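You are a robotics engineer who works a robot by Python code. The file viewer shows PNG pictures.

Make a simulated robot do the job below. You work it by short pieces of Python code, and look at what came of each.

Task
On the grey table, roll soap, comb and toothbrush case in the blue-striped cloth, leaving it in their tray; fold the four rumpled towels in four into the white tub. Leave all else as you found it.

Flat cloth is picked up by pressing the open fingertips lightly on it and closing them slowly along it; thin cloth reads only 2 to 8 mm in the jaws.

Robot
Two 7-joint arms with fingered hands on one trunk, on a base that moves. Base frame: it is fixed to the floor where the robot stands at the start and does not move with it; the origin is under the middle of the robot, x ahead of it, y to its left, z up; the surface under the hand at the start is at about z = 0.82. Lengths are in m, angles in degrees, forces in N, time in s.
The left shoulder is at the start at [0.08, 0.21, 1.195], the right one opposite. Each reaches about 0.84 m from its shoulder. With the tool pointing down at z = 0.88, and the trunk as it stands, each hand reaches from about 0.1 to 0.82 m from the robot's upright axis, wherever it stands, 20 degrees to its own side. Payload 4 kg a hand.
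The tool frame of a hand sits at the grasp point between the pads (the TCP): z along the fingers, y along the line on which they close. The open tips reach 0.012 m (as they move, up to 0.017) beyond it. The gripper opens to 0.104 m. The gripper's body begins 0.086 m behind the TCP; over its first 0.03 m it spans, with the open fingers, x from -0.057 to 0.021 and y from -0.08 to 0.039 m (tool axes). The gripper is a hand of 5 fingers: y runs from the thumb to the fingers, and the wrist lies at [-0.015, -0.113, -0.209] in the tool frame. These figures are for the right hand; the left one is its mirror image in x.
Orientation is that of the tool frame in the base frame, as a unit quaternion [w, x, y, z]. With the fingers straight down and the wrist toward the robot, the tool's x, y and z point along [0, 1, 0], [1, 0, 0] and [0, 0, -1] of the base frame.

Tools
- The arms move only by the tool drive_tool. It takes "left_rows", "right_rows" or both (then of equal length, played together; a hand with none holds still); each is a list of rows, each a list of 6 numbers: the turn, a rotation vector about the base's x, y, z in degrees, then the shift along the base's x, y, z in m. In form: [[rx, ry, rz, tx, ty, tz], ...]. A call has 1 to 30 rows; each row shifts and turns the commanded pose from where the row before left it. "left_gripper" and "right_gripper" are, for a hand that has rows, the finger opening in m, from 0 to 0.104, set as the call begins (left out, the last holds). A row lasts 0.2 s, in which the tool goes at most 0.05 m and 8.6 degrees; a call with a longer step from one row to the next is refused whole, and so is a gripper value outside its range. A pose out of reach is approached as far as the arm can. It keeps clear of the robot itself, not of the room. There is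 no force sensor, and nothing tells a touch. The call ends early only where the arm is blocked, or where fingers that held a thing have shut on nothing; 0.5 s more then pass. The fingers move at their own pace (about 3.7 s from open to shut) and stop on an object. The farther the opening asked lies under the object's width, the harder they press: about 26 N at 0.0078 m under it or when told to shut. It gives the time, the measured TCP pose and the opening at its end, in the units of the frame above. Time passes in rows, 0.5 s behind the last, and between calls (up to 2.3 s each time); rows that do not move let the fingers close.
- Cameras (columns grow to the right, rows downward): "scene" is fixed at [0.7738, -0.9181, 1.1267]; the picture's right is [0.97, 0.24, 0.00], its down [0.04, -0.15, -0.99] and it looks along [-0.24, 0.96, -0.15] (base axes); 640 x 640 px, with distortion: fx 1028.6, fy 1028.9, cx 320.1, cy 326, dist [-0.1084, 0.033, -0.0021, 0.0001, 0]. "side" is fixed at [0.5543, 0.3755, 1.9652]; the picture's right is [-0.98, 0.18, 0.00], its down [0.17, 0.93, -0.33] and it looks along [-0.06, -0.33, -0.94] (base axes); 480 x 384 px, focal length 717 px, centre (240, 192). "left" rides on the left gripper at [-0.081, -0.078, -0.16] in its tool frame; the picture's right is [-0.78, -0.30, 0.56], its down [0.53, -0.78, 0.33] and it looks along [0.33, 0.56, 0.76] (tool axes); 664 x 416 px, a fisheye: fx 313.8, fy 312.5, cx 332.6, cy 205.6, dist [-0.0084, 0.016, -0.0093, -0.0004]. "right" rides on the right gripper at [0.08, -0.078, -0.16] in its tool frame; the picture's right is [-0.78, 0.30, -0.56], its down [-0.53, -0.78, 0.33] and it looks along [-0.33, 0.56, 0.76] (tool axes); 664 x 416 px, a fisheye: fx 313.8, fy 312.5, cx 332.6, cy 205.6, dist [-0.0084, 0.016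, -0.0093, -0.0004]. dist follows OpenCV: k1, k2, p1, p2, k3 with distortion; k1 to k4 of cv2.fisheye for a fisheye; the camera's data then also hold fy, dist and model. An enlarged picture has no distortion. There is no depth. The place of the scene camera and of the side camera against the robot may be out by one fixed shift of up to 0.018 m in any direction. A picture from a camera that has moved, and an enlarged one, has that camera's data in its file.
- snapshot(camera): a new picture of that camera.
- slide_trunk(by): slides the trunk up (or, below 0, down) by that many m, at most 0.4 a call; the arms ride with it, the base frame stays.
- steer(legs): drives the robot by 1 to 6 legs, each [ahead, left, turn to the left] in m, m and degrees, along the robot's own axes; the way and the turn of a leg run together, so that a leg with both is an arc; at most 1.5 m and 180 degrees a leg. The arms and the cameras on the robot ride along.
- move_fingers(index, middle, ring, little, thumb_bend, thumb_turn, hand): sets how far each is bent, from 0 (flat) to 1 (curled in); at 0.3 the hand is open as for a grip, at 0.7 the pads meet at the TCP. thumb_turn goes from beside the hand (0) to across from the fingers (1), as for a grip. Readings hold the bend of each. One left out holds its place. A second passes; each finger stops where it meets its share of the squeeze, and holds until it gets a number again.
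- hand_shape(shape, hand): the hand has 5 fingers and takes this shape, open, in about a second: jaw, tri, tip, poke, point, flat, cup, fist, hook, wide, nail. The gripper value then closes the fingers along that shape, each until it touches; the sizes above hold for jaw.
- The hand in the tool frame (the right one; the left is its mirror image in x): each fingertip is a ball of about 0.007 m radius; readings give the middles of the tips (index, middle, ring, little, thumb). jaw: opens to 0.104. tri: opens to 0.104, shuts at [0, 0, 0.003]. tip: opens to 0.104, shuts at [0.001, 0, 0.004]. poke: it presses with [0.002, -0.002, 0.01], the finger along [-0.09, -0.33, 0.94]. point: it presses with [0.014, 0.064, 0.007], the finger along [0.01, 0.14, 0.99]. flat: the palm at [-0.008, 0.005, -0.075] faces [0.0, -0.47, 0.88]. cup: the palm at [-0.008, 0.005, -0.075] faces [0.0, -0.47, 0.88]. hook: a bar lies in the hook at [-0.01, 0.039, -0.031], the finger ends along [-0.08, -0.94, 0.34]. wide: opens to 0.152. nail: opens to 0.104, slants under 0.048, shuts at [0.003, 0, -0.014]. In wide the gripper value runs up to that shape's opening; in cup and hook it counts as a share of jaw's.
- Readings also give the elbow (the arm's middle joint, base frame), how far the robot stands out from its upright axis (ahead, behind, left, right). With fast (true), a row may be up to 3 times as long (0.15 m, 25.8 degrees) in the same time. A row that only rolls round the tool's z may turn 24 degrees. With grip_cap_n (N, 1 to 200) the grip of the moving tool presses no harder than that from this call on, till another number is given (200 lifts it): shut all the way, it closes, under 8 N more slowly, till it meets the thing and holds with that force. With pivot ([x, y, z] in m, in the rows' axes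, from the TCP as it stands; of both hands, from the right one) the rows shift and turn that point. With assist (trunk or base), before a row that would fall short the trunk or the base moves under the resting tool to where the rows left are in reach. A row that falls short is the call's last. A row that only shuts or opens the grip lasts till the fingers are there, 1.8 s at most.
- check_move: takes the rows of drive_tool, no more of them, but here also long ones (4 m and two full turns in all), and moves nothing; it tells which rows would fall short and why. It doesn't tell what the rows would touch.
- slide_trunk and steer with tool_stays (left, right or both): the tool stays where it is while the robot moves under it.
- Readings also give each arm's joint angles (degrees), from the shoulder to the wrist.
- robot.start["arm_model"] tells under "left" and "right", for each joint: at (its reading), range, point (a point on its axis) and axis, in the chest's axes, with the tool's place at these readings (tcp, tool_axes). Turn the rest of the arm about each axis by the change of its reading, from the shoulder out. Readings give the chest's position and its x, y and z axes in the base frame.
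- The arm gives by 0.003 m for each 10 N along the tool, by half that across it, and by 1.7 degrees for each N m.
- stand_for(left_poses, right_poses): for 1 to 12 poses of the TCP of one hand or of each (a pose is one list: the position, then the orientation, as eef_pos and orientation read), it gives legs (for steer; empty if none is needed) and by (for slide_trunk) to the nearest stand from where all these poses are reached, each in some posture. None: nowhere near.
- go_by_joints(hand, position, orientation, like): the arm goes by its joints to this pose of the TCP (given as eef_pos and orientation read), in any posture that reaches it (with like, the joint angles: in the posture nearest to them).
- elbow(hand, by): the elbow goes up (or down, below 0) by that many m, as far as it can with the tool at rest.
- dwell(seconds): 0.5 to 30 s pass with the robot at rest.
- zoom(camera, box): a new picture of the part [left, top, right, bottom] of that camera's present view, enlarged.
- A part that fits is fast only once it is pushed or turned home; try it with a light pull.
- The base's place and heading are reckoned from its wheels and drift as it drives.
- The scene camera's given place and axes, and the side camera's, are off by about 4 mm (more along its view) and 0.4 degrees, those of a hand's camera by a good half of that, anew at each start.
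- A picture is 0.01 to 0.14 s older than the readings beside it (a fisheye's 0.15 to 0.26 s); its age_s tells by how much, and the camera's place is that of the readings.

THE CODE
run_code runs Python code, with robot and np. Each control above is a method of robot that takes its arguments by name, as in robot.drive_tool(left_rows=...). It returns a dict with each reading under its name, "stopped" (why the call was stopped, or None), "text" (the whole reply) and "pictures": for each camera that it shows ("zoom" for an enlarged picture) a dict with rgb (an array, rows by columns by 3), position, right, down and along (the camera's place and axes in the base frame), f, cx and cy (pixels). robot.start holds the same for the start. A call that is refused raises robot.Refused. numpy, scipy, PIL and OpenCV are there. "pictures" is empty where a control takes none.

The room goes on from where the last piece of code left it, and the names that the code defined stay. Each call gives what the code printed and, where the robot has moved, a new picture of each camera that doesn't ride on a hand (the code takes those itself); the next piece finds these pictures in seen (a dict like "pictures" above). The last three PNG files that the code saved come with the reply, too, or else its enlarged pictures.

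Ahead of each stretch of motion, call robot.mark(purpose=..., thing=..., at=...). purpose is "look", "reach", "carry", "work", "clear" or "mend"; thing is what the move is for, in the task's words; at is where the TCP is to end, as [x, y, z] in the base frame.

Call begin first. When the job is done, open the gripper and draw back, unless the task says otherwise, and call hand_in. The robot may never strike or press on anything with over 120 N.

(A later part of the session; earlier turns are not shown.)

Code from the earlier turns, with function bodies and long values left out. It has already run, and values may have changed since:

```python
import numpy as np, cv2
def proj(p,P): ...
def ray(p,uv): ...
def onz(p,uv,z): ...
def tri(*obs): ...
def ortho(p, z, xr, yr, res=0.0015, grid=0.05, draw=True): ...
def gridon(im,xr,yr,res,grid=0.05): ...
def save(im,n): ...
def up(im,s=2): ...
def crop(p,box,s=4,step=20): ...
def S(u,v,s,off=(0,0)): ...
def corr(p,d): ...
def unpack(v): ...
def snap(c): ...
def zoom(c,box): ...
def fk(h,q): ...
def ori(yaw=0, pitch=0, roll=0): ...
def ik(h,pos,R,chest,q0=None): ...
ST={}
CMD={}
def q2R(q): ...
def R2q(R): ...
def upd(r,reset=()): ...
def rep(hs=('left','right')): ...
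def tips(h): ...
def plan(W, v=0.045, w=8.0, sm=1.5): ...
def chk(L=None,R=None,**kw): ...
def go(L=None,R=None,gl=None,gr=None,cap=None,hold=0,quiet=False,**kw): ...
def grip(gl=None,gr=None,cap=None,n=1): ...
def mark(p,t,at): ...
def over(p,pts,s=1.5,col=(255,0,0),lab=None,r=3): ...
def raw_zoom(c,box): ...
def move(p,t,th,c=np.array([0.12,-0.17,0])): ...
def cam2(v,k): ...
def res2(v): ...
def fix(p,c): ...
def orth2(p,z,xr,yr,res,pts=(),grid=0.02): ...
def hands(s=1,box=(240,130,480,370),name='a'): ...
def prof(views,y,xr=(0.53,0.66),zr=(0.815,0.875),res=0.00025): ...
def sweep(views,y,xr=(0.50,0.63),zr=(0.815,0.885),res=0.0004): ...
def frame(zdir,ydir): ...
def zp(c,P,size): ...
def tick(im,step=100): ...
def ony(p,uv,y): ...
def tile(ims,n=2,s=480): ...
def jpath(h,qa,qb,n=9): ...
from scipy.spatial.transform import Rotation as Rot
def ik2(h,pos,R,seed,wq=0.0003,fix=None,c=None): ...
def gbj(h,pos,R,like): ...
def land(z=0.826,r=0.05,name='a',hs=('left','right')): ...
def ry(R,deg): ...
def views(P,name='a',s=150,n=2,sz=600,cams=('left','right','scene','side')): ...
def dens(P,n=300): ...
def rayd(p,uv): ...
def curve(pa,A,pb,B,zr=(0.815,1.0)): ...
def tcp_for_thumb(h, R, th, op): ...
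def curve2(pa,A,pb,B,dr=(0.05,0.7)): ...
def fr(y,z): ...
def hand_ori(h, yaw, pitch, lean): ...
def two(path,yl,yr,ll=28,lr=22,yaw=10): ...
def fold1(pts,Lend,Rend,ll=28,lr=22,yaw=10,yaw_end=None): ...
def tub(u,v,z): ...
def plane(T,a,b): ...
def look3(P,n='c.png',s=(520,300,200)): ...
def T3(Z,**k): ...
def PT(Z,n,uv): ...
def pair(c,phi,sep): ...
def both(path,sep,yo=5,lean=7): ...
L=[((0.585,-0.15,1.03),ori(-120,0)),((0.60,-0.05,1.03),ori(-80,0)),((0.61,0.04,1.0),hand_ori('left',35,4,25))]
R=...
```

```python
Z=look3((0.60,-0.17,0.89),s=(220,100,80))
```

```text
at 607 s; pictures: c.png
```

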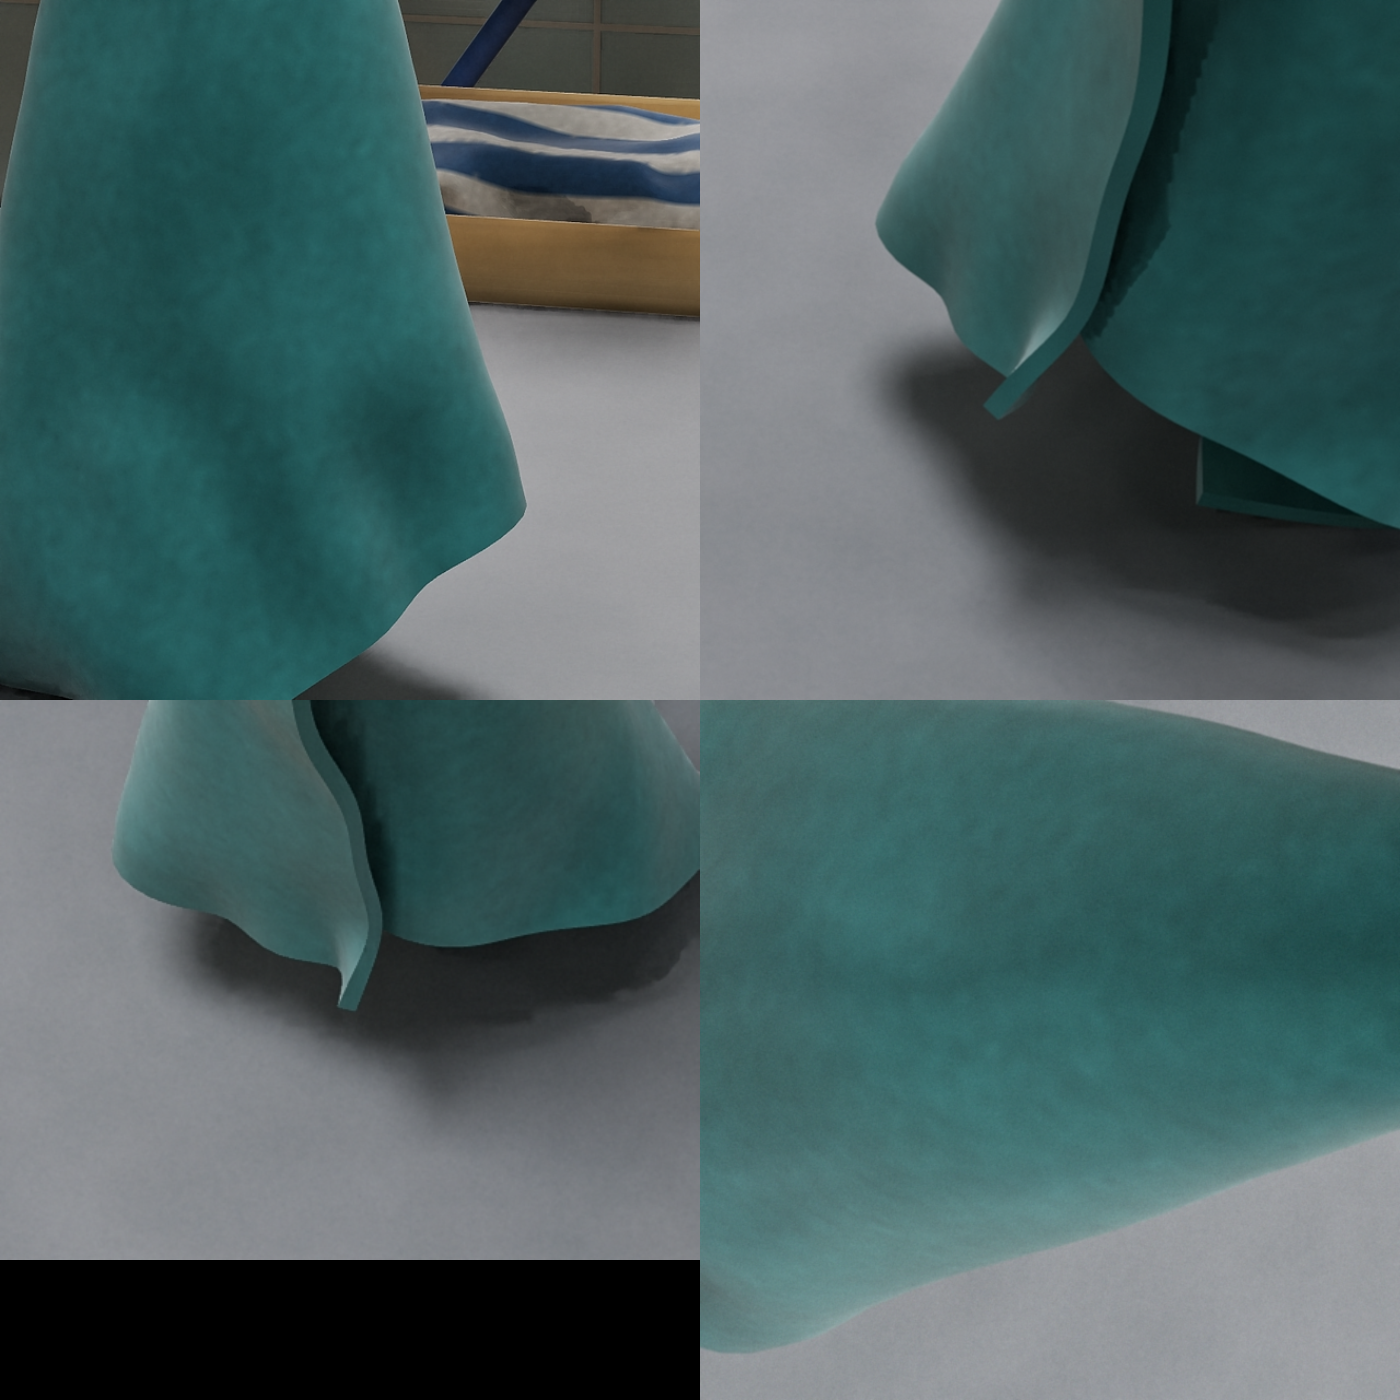

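```python
I1=T3(Z,b=(992,412),c=(347,1009))
def cv(Z,n1,A,n2,B,dr):
    return curve2(PT(Z,n1,A[0])[0],[PT(Z,n1,u)[1] for u in A],PT(Z,n2,B[0])[0],[PT(Z,n2,u)[1] for u in B],dr)
print('top edge'); cv(Z,'b',[(1030,372),(1075,320),(1100,260),(1125,170),(1148,90)],'c',[(347,1009),(365,965),(375,920),(362,860),(350,810),(320,760),(302,705)],(0.3,0.55))
print('low edge'); cv(Z,'c',[(335,968),(280,955),(220,913),(150,895),(118,868)],'b',[(1005,375),(965,350),(945,300),(900,265),(877,225)],(1.05,1.3))
print('inner low edge'); cv(Z,'c',[(390,935),(440,946),(520,935),(620,922)],'b',[(1082,342),(1130,392),(1200,432),(1300,485),(1398,525)],(1.05,1.3))
```

```text
[ 0.6034 -0.1716  0.8753] [0. 0.]
top edge
(313.02857142857147, 352.86857142857144) [ 0.5984 -0.1731  0.889 ] 0.1
(355.7142857142857, 303.54285714285714) [ 0.5935 -0.1769  0.903 ] 0.1
(379.42857142857144, 246.62857142857143) [ 0.5924 -0.1784  0.9186] 0.2
(403.14285714285717, 161.25714285714287) [ 0.5923 -0.1774  0.9418] 0.1
(424.96000000000004, 85.37142857142858) [ 0.5924 -0.1781  0.9591] 0.1
low edge
(229.71428571428572, 183.77142857142857) [ 0.6047 -0.1827  0.8757] 4.3
(192.0, 174.85714285714286) [ 0.6176 -0.193   0.8671] 0.0
(150.85714285714286, 146.05714285714285) [ 0.6304 -0.2077  0.8654] 0.1
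(102.85714285714286, 133.71428571428572) [ 0.6462 -0.2132  0.8698] 0.1
(80.91428571428571, 115.2) [ 0.654  -0.2288  0.8569] 0.2
inner low edge
(267.42857142857144, 161.14285714285714) [ 0.5899 -0.1799  0.8934] 0.4
(301.7142857142857, 168.68571428571428) [ 0.5788 -0.178   0.8874] 0.5
(356.57142857142856, 161.14285714285714) [ 0.5597 -0.1828  0.8768] 0.4
(425.14285714285717, 152.22857142857143) [ 0.5354 -0.1855  0.8697] 0.5
at 607 s; pictures: none, as the robot has not moved
```

```python
RL=hand_ori('left',-10,0,72)
G=np.array([0.608,-0.187,0.8825])
pre=G-RL.apply([0,0,0.05]); print(pre)
W=[((0.60,-0.06,0.945),hand_ori('left',8,2,52)),(pre,RL)]
chk(L=W+[(G,RL)],v=0.03,w=7)
print(ik2('left',G,RL,ST['left_joint angles']))
```

```text
[ 0.59974254 -0.14016961  0.89795085]
13 rows: every row is in reach
left fingertips at the last pose, as now bent (base frame): [[0.635, -0.189, 0.887], [0.634, -0.184, 0.871], [0.634, -0.175, 0.856], [0.632, -0.159, 0.847], [0.58, -0.196, 0.882]]
(array([  84.25928323,   12.49232895, -106.66831272,   95.64226046,
         59.63991421,  -24.5019481 ,   29.32435973]), np.float64(4.961162749564931e-05), array([0.18779895, 0.11550648, 0.90244595]))
at 607 s; pictures: scene, side
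```

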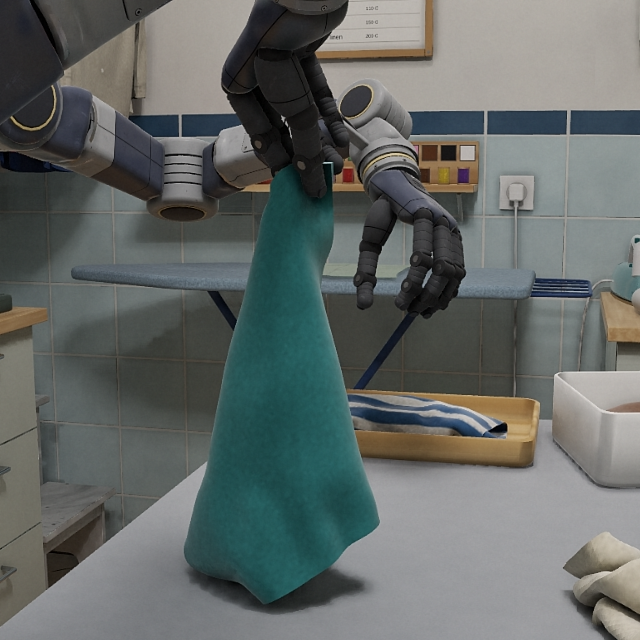

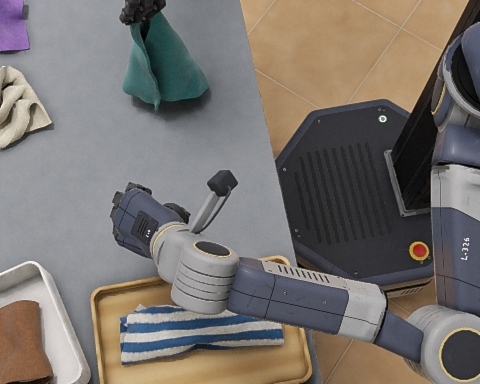

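```python
RL=hand_ori('left',-6,0,68)
pre=G-RL.apply([0,0,0.05])
mark('mend','teal towel',G)
go(L=[((0.605,-0.06,0.95),hand_ori('left',10,2,50)),(pre,RL)],v=0.03,w=7,gl=0.036)
Z=look3((0.60,-0.17,0.89),s=(220,130,80)); print(tips('left').round(4))
```

```text
left [ 0.6028 -0.1435  0.9017] err mm [-0.4 -2.6  0.5] deg [-0.3  0.1 -0.1] open 0.0353 q [76, 34, -106, 101, 67, -21, 40] elb [0.221, 0.216, 0.95]
[[ 0.6287 -0.1473  0.9058]
 [ 0.6268 -0.1414  0.8896]
 [ 0.6275 -0.1304  0.8758]
 [ 0.6281 -0.1126  0.868 ]
 [ 0.5783 -0.1487  0.9008]]
at 610 s; pictures: scene, side, c.png
```

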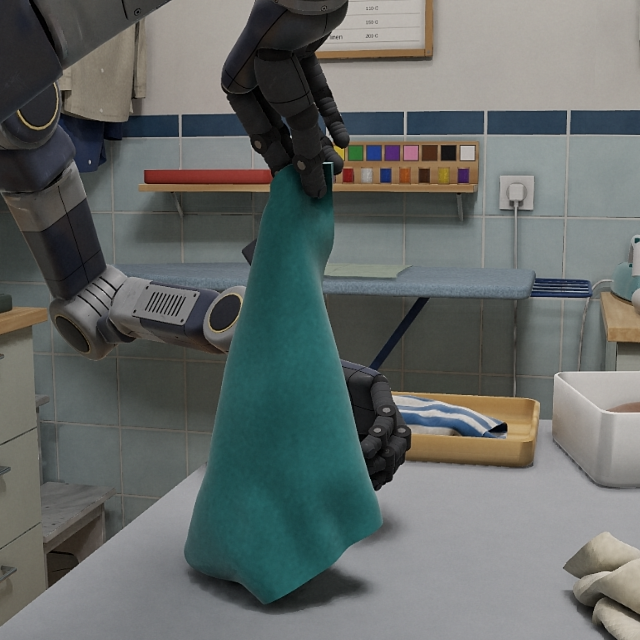

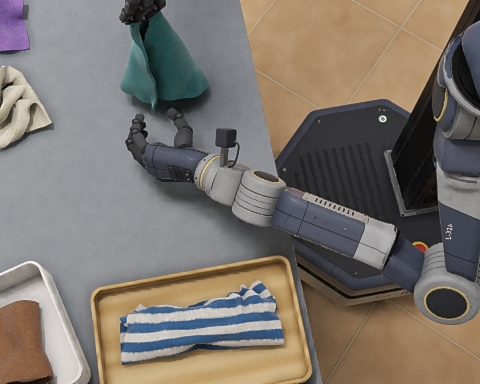

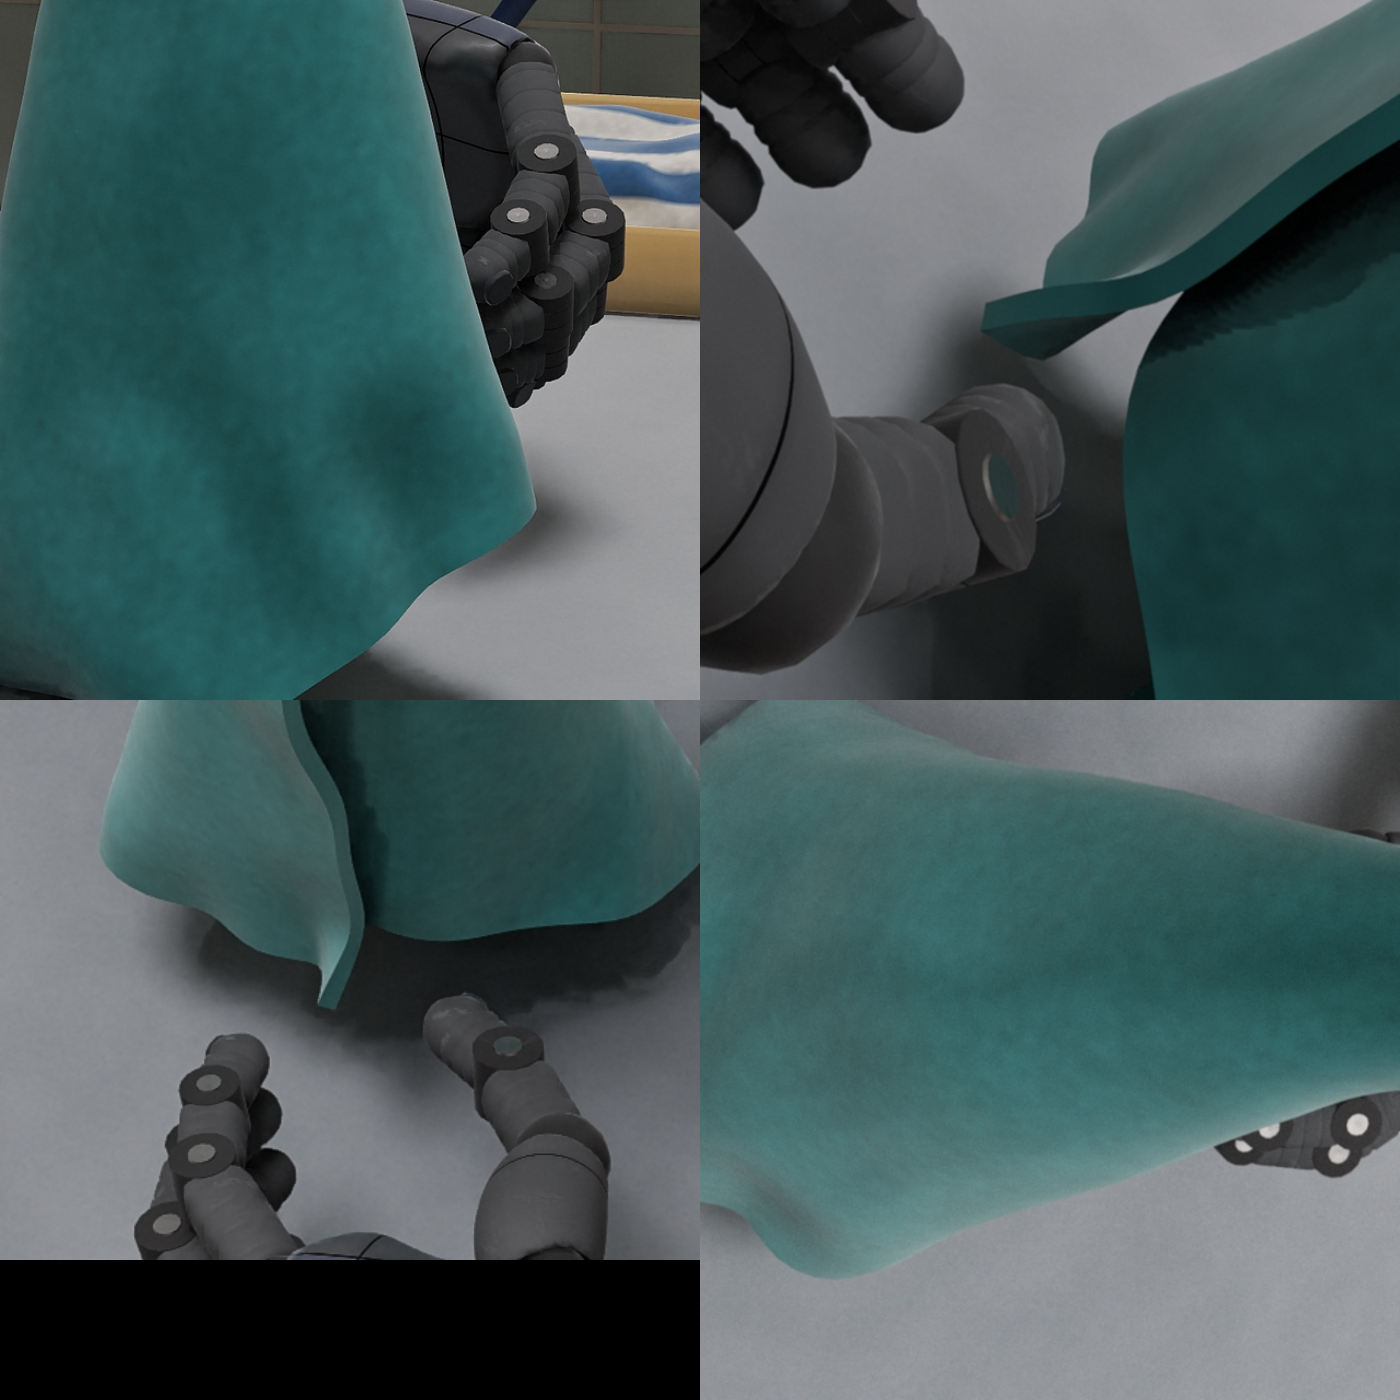

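```python
G=np.array([0.611,-0.184,0.8805])
go(L=[((0.608,-0.160,0.883),RL),(G,RL)],v=0.012)
Z1=look3((0.60,-0.18,0.89),'b.png',s=(220,130,80))
grip(gl=0.0,cap=22,n=3)
Z=look3((0.60,-0.18,0.89),s=(220,130,80))
```

```text
left [ 0.6107 -0.1858  0.8807] err mm [-0.3 -1.8  0.2] deg [-0.2  0.2 -0.1] open 0.0353 q [68, 26, -100, 95, 58, -21, 42] elb [0.23, 0.174, 0.926]
left [ 0.6106 -0.1859  0.8808] err mm [-0.4 -1.9  0.3] deg [-0.1  0.1 -0.2] open 0.0 q [68, 26, -100, 95, 58, -21, 42] elb [0.23, 0.174, 0.926]
at 614 s; pictures: scene, side, b.png, c.png
```

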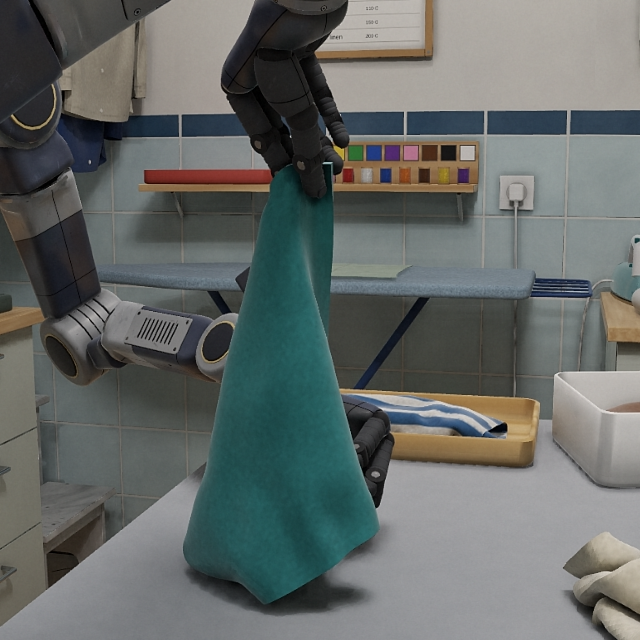

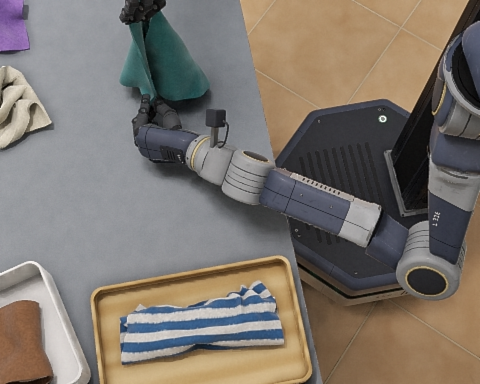

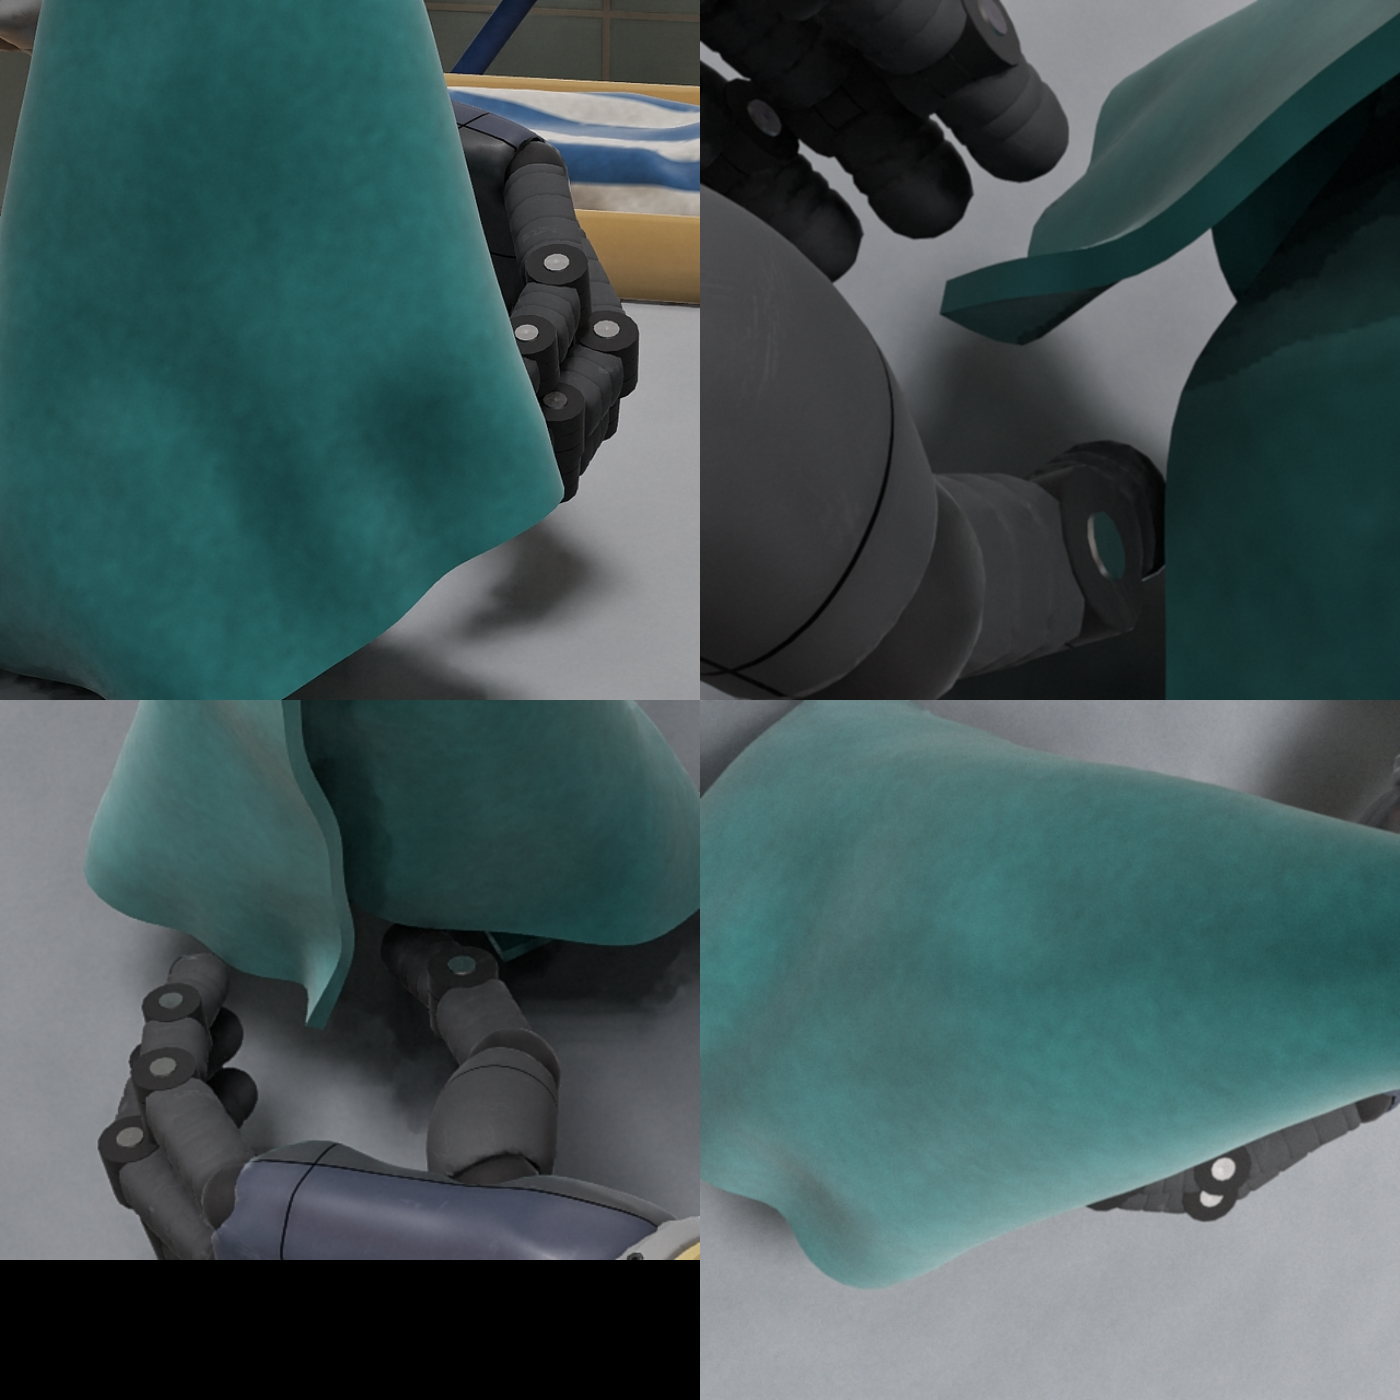

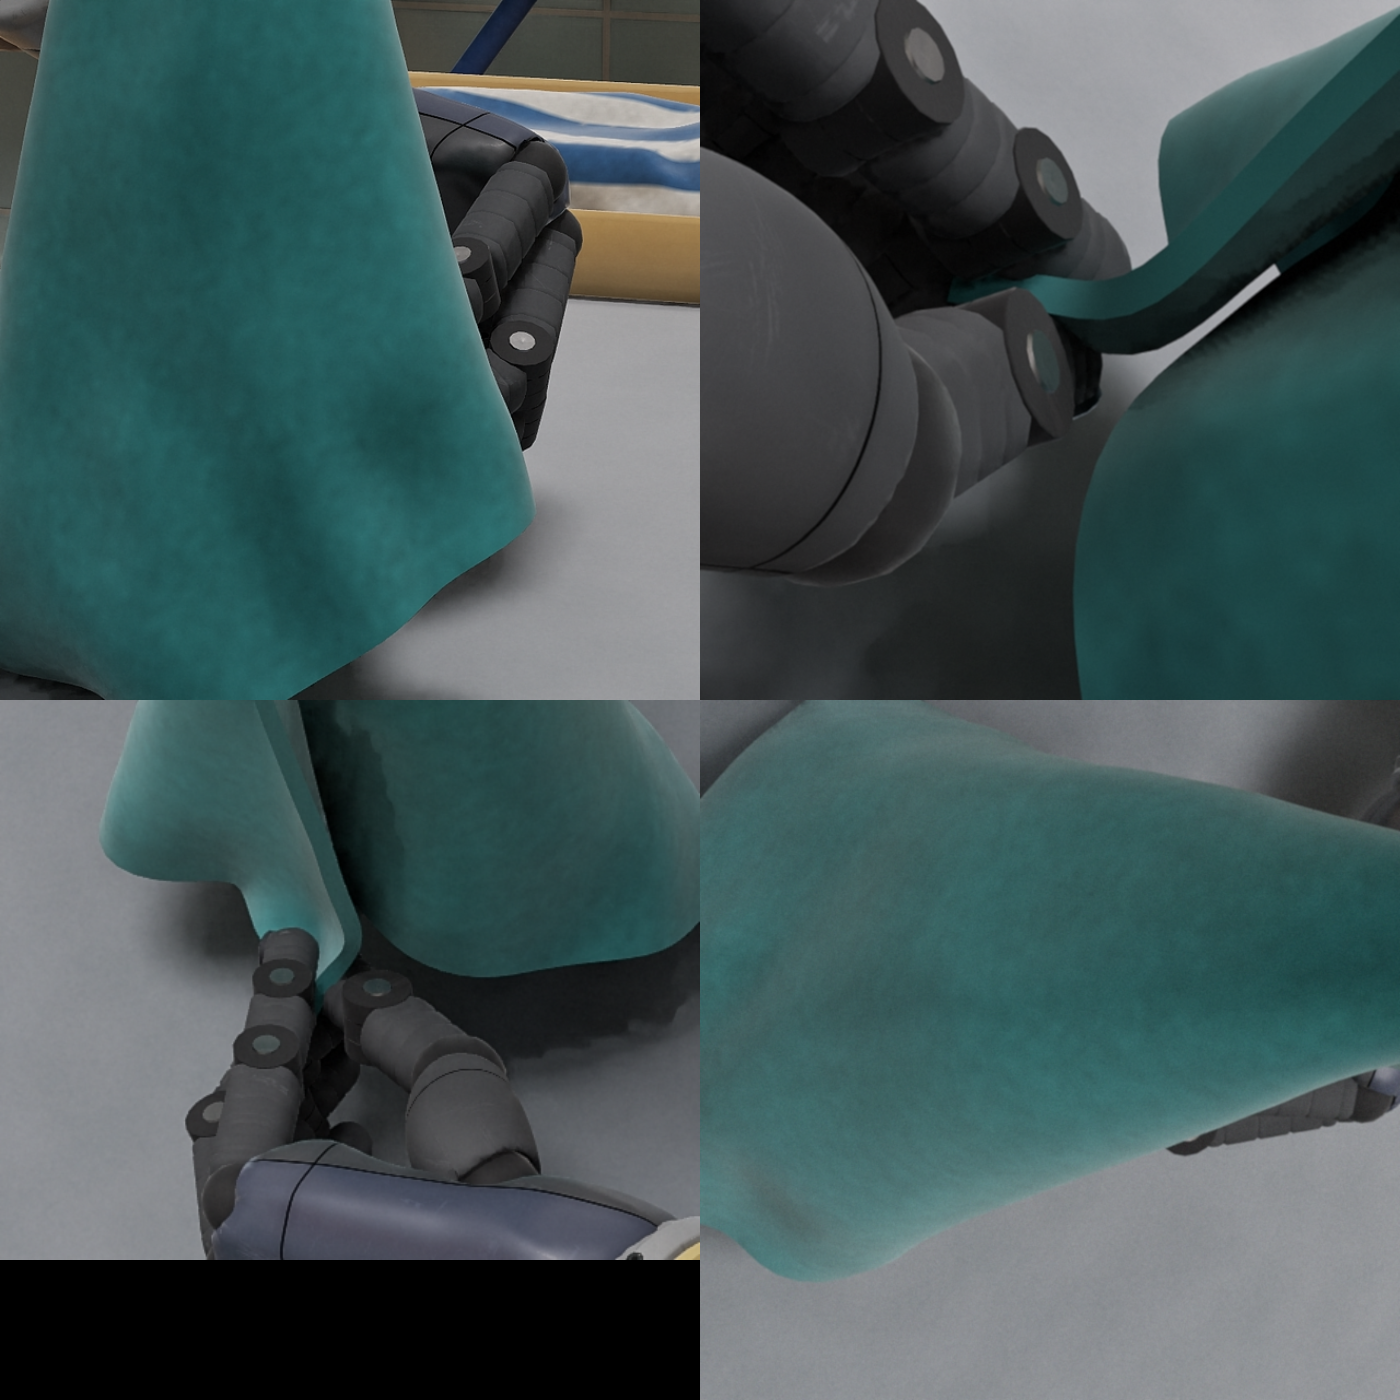

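```python
Rp=np.array([0.58,-0.285,1.115]); R0_=np.array(CMD['right'][0])
L=[];R=[]
for s,el,az,rad in [(0.15,-70,-25,0.229),(0.45,-46,-20,0.225),(0.75,-22,-14,0.223),(1,0,-10,0.222)]:
    r=R0_+(Rp-R0_)*s
    l=r+rad*np.array([-np.sin(np.radians(az))*np.cos(np.radians(el)),np.cos(np.radians(az))*np.cos(np.radians(el)),np.sin(np.radians(el))])
    L.append((l,hand_ori('left',-6+18*s,6*s,68-(68-30)*s))); R.append((r,hand_ori('right',142+10*s,0,-25-15*s)))
chk(L=L,R=R,v=0.02,w=6)
mark('mend','teal towel',L[-1][0])
go(L=L,R=R,v=0.02,w=6,hold=3)
Z=look3((0.60,-0.17,1.0),s=(520,380,260))
```

```text
17 rows: every row is in reach
left fingertips at the last pose, as now bent (base frame): [[0.619, -0.076, 1.115], [0.617, -0.059, 1.108], [0.625, -0.045, 1.101], [0.63, -0.027, 1.105], [0.614, -0.066, 1.112]]
right fingertips at the last pose, as now bent (base frame): [[0.574, -0.283, 1.107], [0.582, -0.274, 1.119], [0.59, -0.266, 1.133], [0.59, -0.261, 1.153], [0.587, -0.287, 1.111]]
left [ 0.618  -0.068   1.1156] err mm [-0.5 -1.6  0.6] deg [-0.2  0.5 -0.3] open 0.0 q [56, 84, -67, 106, 85, -63, 47] elb [0.352, 0.299, 1.157]
right [ 0.5798 -0.2845  1.1157] err mm [-0.2  0.5  0.7] deg [ 0.1  0.2 -0. ] open 0.0 q [42, 79, -54, 79, 124, -104, -115] elb [0.406, -0.583, 1.124]
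at 619 s; pictures: scene, side, c.png
```

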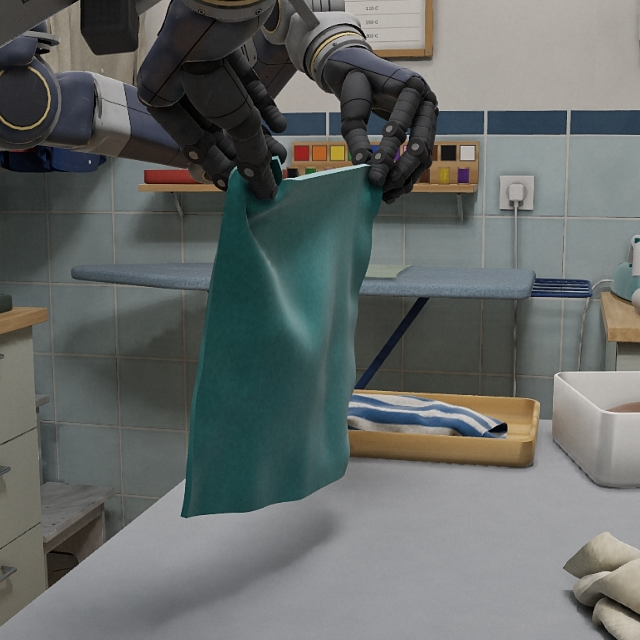

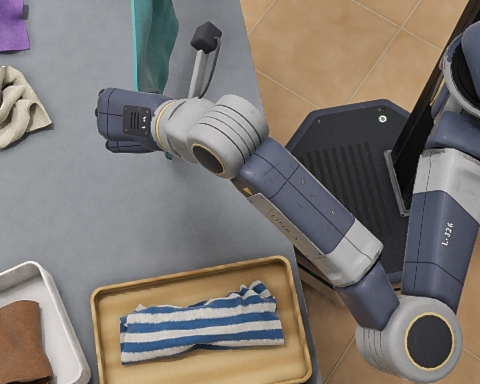

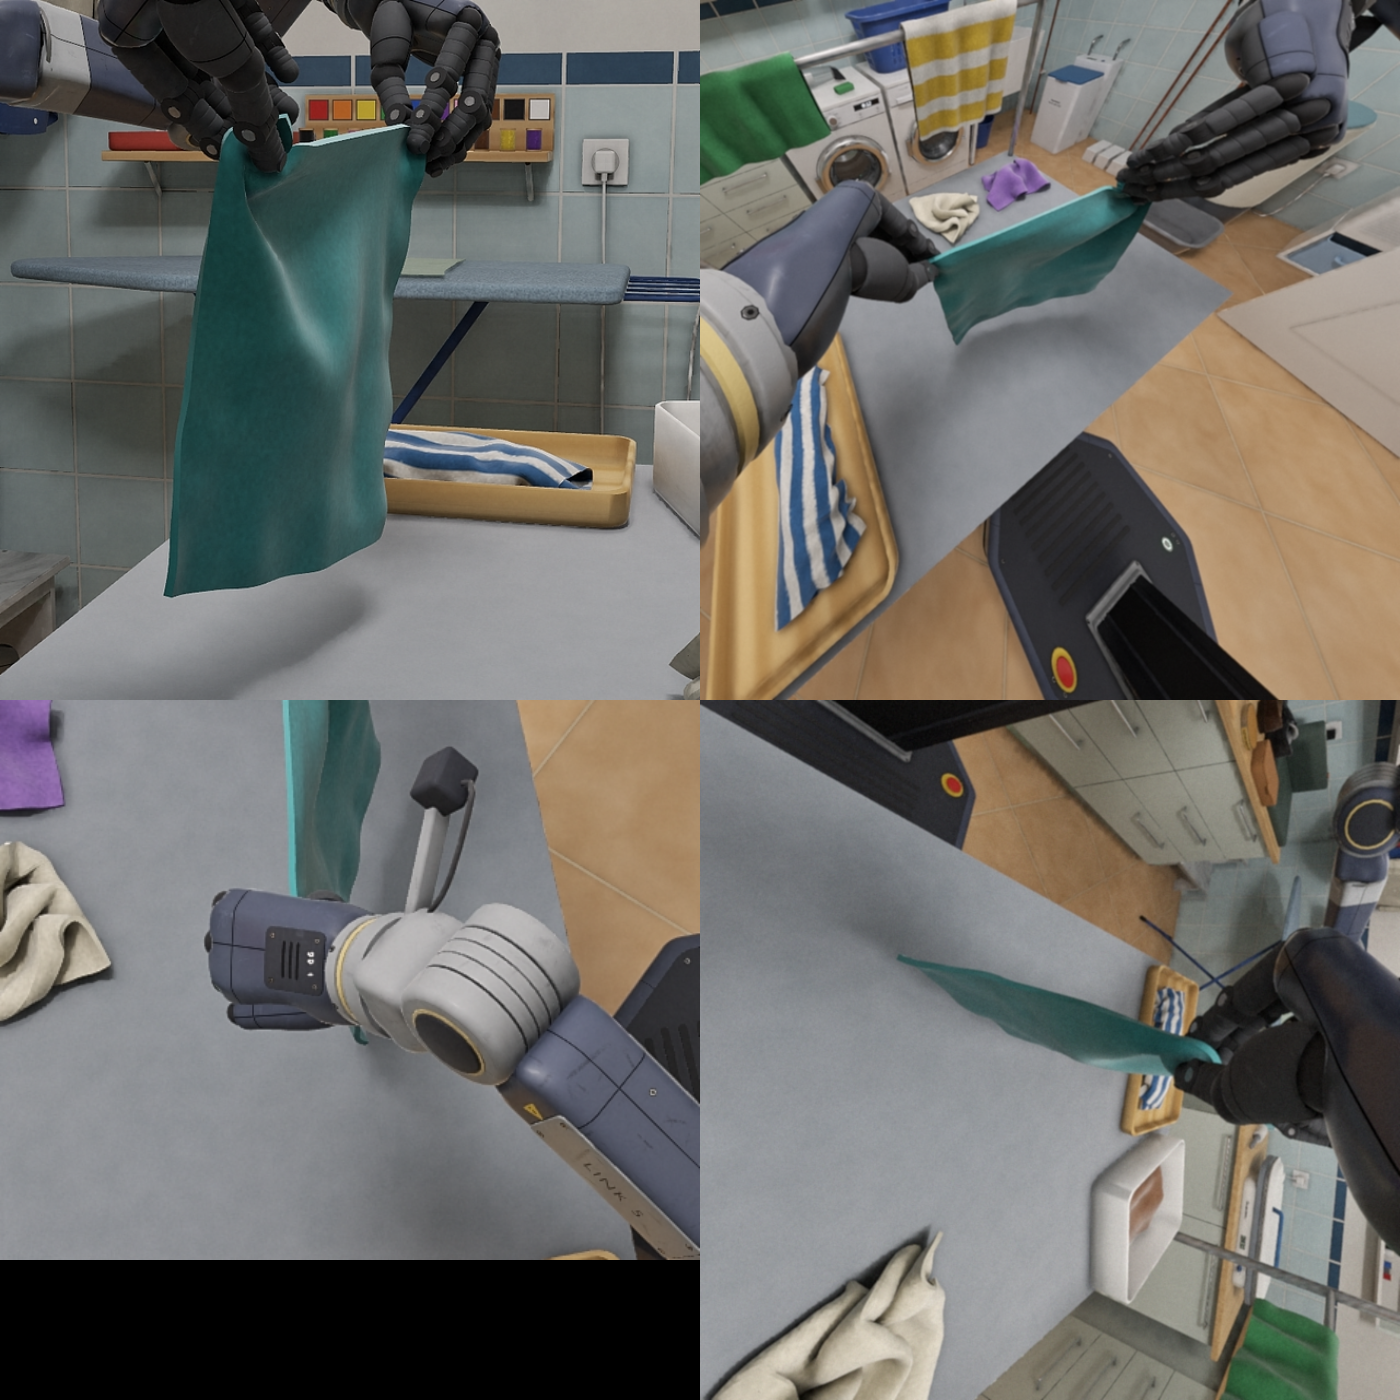

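```python
def tiltf(p,phi): return Rot.from_rotvec(-np.radians(p)*np.array([-np.sin(np.radians(phi)),np.cos(np.radians(phi)),0]))
phi=-10; n=np.array([np.cos(np.radians(phi)),np.sin(np.radians(phi)),0])
RRb=hand_ori('right',152,0,-40); RLb=hand_ori('left',18,0,30)
c0=np.array([0.57,-0.135,0])
L=[];R=[]
for s,z,p in [(0,1.10,6),(0.0,1.06,4),(0.045,1.022,0),(0.115,0.977,0),(0.185,0.935,0)]:
    l,r=pair(c0+s*n+[0,0,z],phi,0.222)
    L.append((l,tiltf(p,phi)*RLb)); R.append((r,tiltf(4,phi)*RRb))
chk(L=L,R=R,v=0.02,w=6)
q=ST['right_joint angles']
for r,Rr in R: q,e,el=ik2('right',r,Rr,q); print(r.round(3),q.round(),round(e,4))
```

```text
18 rows: every row is in reach
left fingertips at the last pose, as now bent (base frame): [[0.772, -0.068, 0.935], [0.77, -0.05, 0.928], [0.779, -0.037, 0.921], [0.786, -0.02, 0.924], [0.766, -0.058, 0.933]]
right fingertips at the last pose, as now bent (base frame): [[0.728, -0.275, 0.927], [0.735, -0.265, 0.939], [0.742, -0.257, 0.953], [0.74, -0.252, 0.973], [0.741, -0.278, 0.932]]
[ 0.551 -0.244  1.1  ] [  42.   75.  -57.   91.  119.  -96. -111.] 0.0
[ 0.551 -0.244  1.06 ] [  43.   70.  -60.   93.  115.  -95. -114.] 0.0
[ 0.595 -0.252  1.022] [  40.   69.  -63.   82.  112.  -95. -124.] 0.0
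[ 0.664 -0.264  0.977] [  32.   70.  -64.   60.  110.  -96. -139.] 0.0
[ 0.733 -0.276  0.935] [  18.   75.  -64.   27.  109.  -99. -158.] 0.0
at 620 s; pictures: scene, side
```

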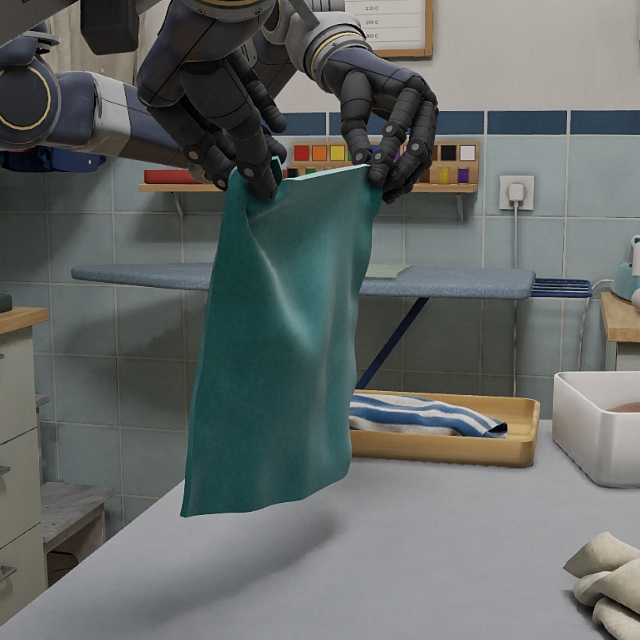

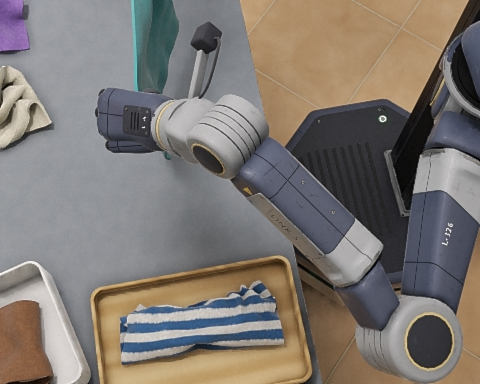

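```python
mark('work','teal towel',L[-1][0])
go(L=L,R=R,v=[0.015,0.012,0.015,0.022,0.022],w=6,hold=1)
Z=look3((0.64,-0.15,0.86),s=(400,380,260))
```

```text
left [ 0.7712 -0.0598  0.9352] err mm [-0.3 -2.   0.2] deg [-0.1  0.3 -0.3] open 0.0 q [33, 70, -73, 58, 92, -54, 5] elb [0.424, 0.211, 1.087]
right [ 0.7324 -0.2755  0.9356] err mm [-0.5  0.9  0.6] deg [0.2 0.2 0.5] open 0.0 q [19, 75, -63, 29, 109, -99, -158] elb [0.464, -0.487, 1.107]
at 625 s; pictures: scene, side, c.png
```

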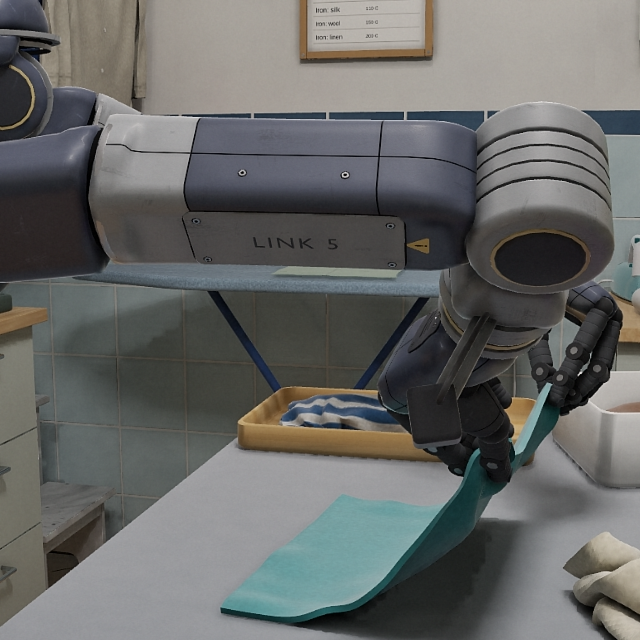

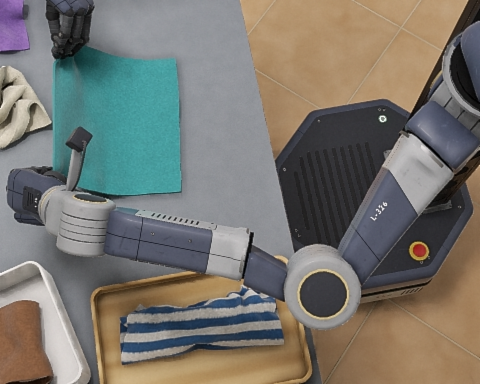

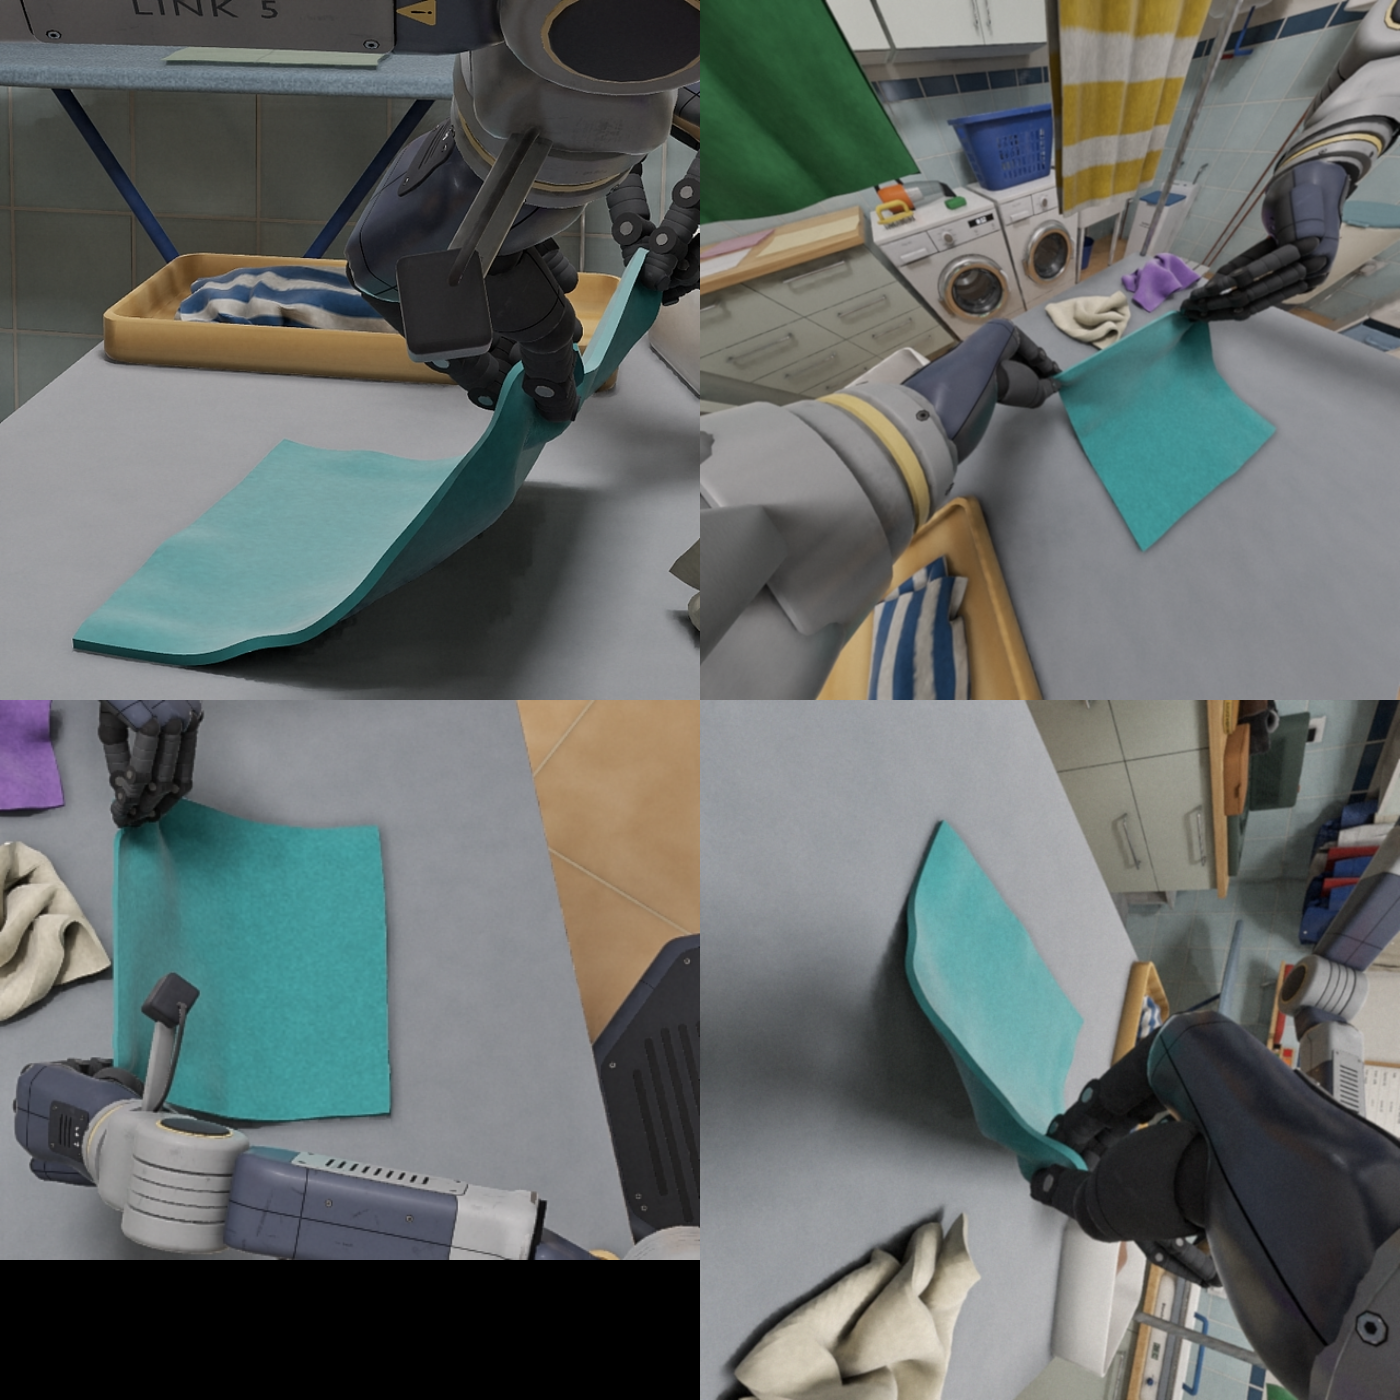

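```python
NR=T3(Z,c=(378,827),a=(75,641),d=(940,821),b=(1274,430)); NL=T3(Z,c=(390,1113),a=(286,439),b=(1143,550))
d=(NL-NR); d[2]=0; print(np.linalg.norm(d)); d/=np.linalg.norm(d); n=np.array([d[1],-d[0],0]); phi=np.degrees(np.arctan2(n[1],n[0])); print(phi)
l0=CMD['left'][0]; r0=CMD['right'][0]
print('left inset',(NL-l0)@d,'right inset',(r0-NR)@d)
Lend=NL-0.012*d+0.012*n; Rend=NR+0.018*d+0.016*n
print(np.linalg.norm((Lend-Rend)[:2]))
L=[];R=[]
for s,z,p in [(0.3,0.945,8),(0.66,0.924,16),(0.9,0.886,23),(1,0.852,26)]:
    a=l0+(Lend-l0)*s; b=r0+(Rend-r0)*s; a[2]=b[2]=z
    L.append((a,tiltf(p,phi)*RLb)); R.append((b,tiltf(max(4,p*0.8),phi)*hand_ori('right',152,0,-40+6*s)))
chk(L=L,R=R,v=0.02,w=6)
```

```text
[ 0.5551 -0.2914  0.8224] [0.0009 0.0015 0.0021 0.0019]
[ 0.5853 -0.0383  0.8289] [0.0007 0.0007 0.0008]
0.2549303210319209
-6.7923351280417945
left inset -0.0026422592866194566 right inset 0.03592039047129258
0.22496588479038987
13 rows: every row is in reach
left fingertips at the last pose, as now bent (base frame): [[0.596, -0.062, 0.853], [0.598, -0.045, 0.845], [0.609, -0.031, 0.842], [0.614, -0.014, 0.847], [0.593, -0.053, 0.849]]
right fingertips at the last pose, as now bent (base frame): [[0.57, -0.275, 0.843], [0.574, -0.264, 0.855], [0.578, -0.255, 0.87], [0.572, -0.247, 0.888], [0.581, -0.278, 0.851]]
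at 625 s; pictures: scene, side
```

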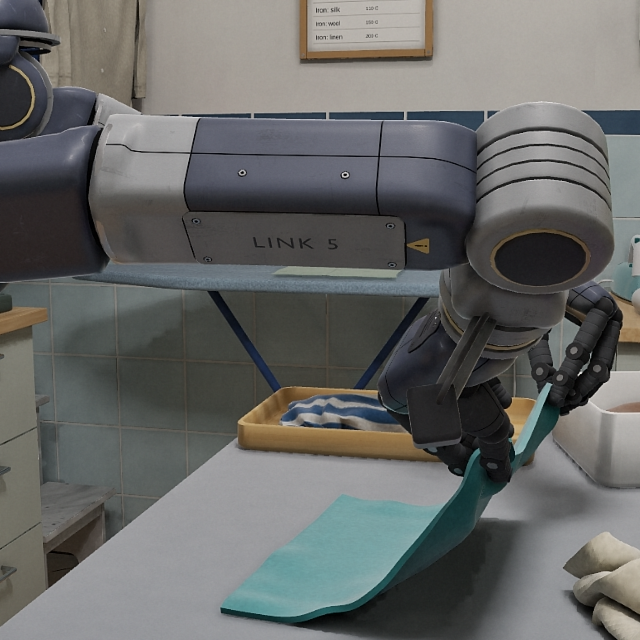

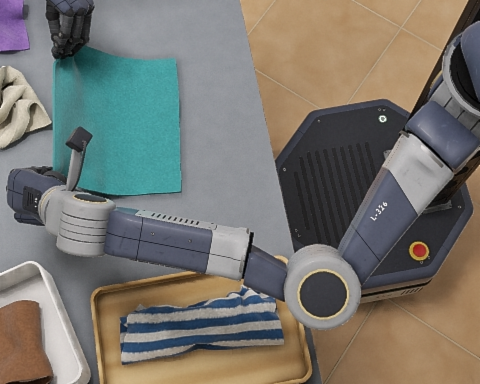

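```python
Lend=NL-0.012*d+0.012*n; Rend=Lend-0.222*d+0.004*n
L=[];R=[]
for s,z,p in [(0.3,0.945,8),(0.66,0.924,16),(0.9,0.886,23),(1,0.854,26)]:
    a=l0+(Lend-l0)*s; b=r0+(Rend-r0)*s; a[2]=b[2]=z
    L.append((a,tiltf(p,phi)*RLb)); R.append((b,tiltf(max(4,p*0.8),phi)*hand_ori('right',152,0,-40+6*s)))
mark('work','teal towel',L[-1][0])
go(L=L,R=R,v=[0.022,0.022,0.018,0.012],w=6,hold=1)
Z=look3((0.62,-0.17,0.84),s=(400,380,220))
```

```text
left [ 0.5955 -0.0539  0.8545] err mm [-0.3 -2.3  0.5] deg [-0.3  0.5  0. ] open 0.0 q [86, 43, -110, 102, 71, -23, -10] elb [0.196, 0.253, 0.979]
right [ 0.5735 -0.2722  0.8548] err mm [-0.   0.3  0.8] deg [0.3 0.3 0.3] open 0.0 q [56, 49, -81, 92, 86, -81, -142] elb [0.308, -0.572, 0.994]
at 628 s; pictures: scene, side, c.png
```

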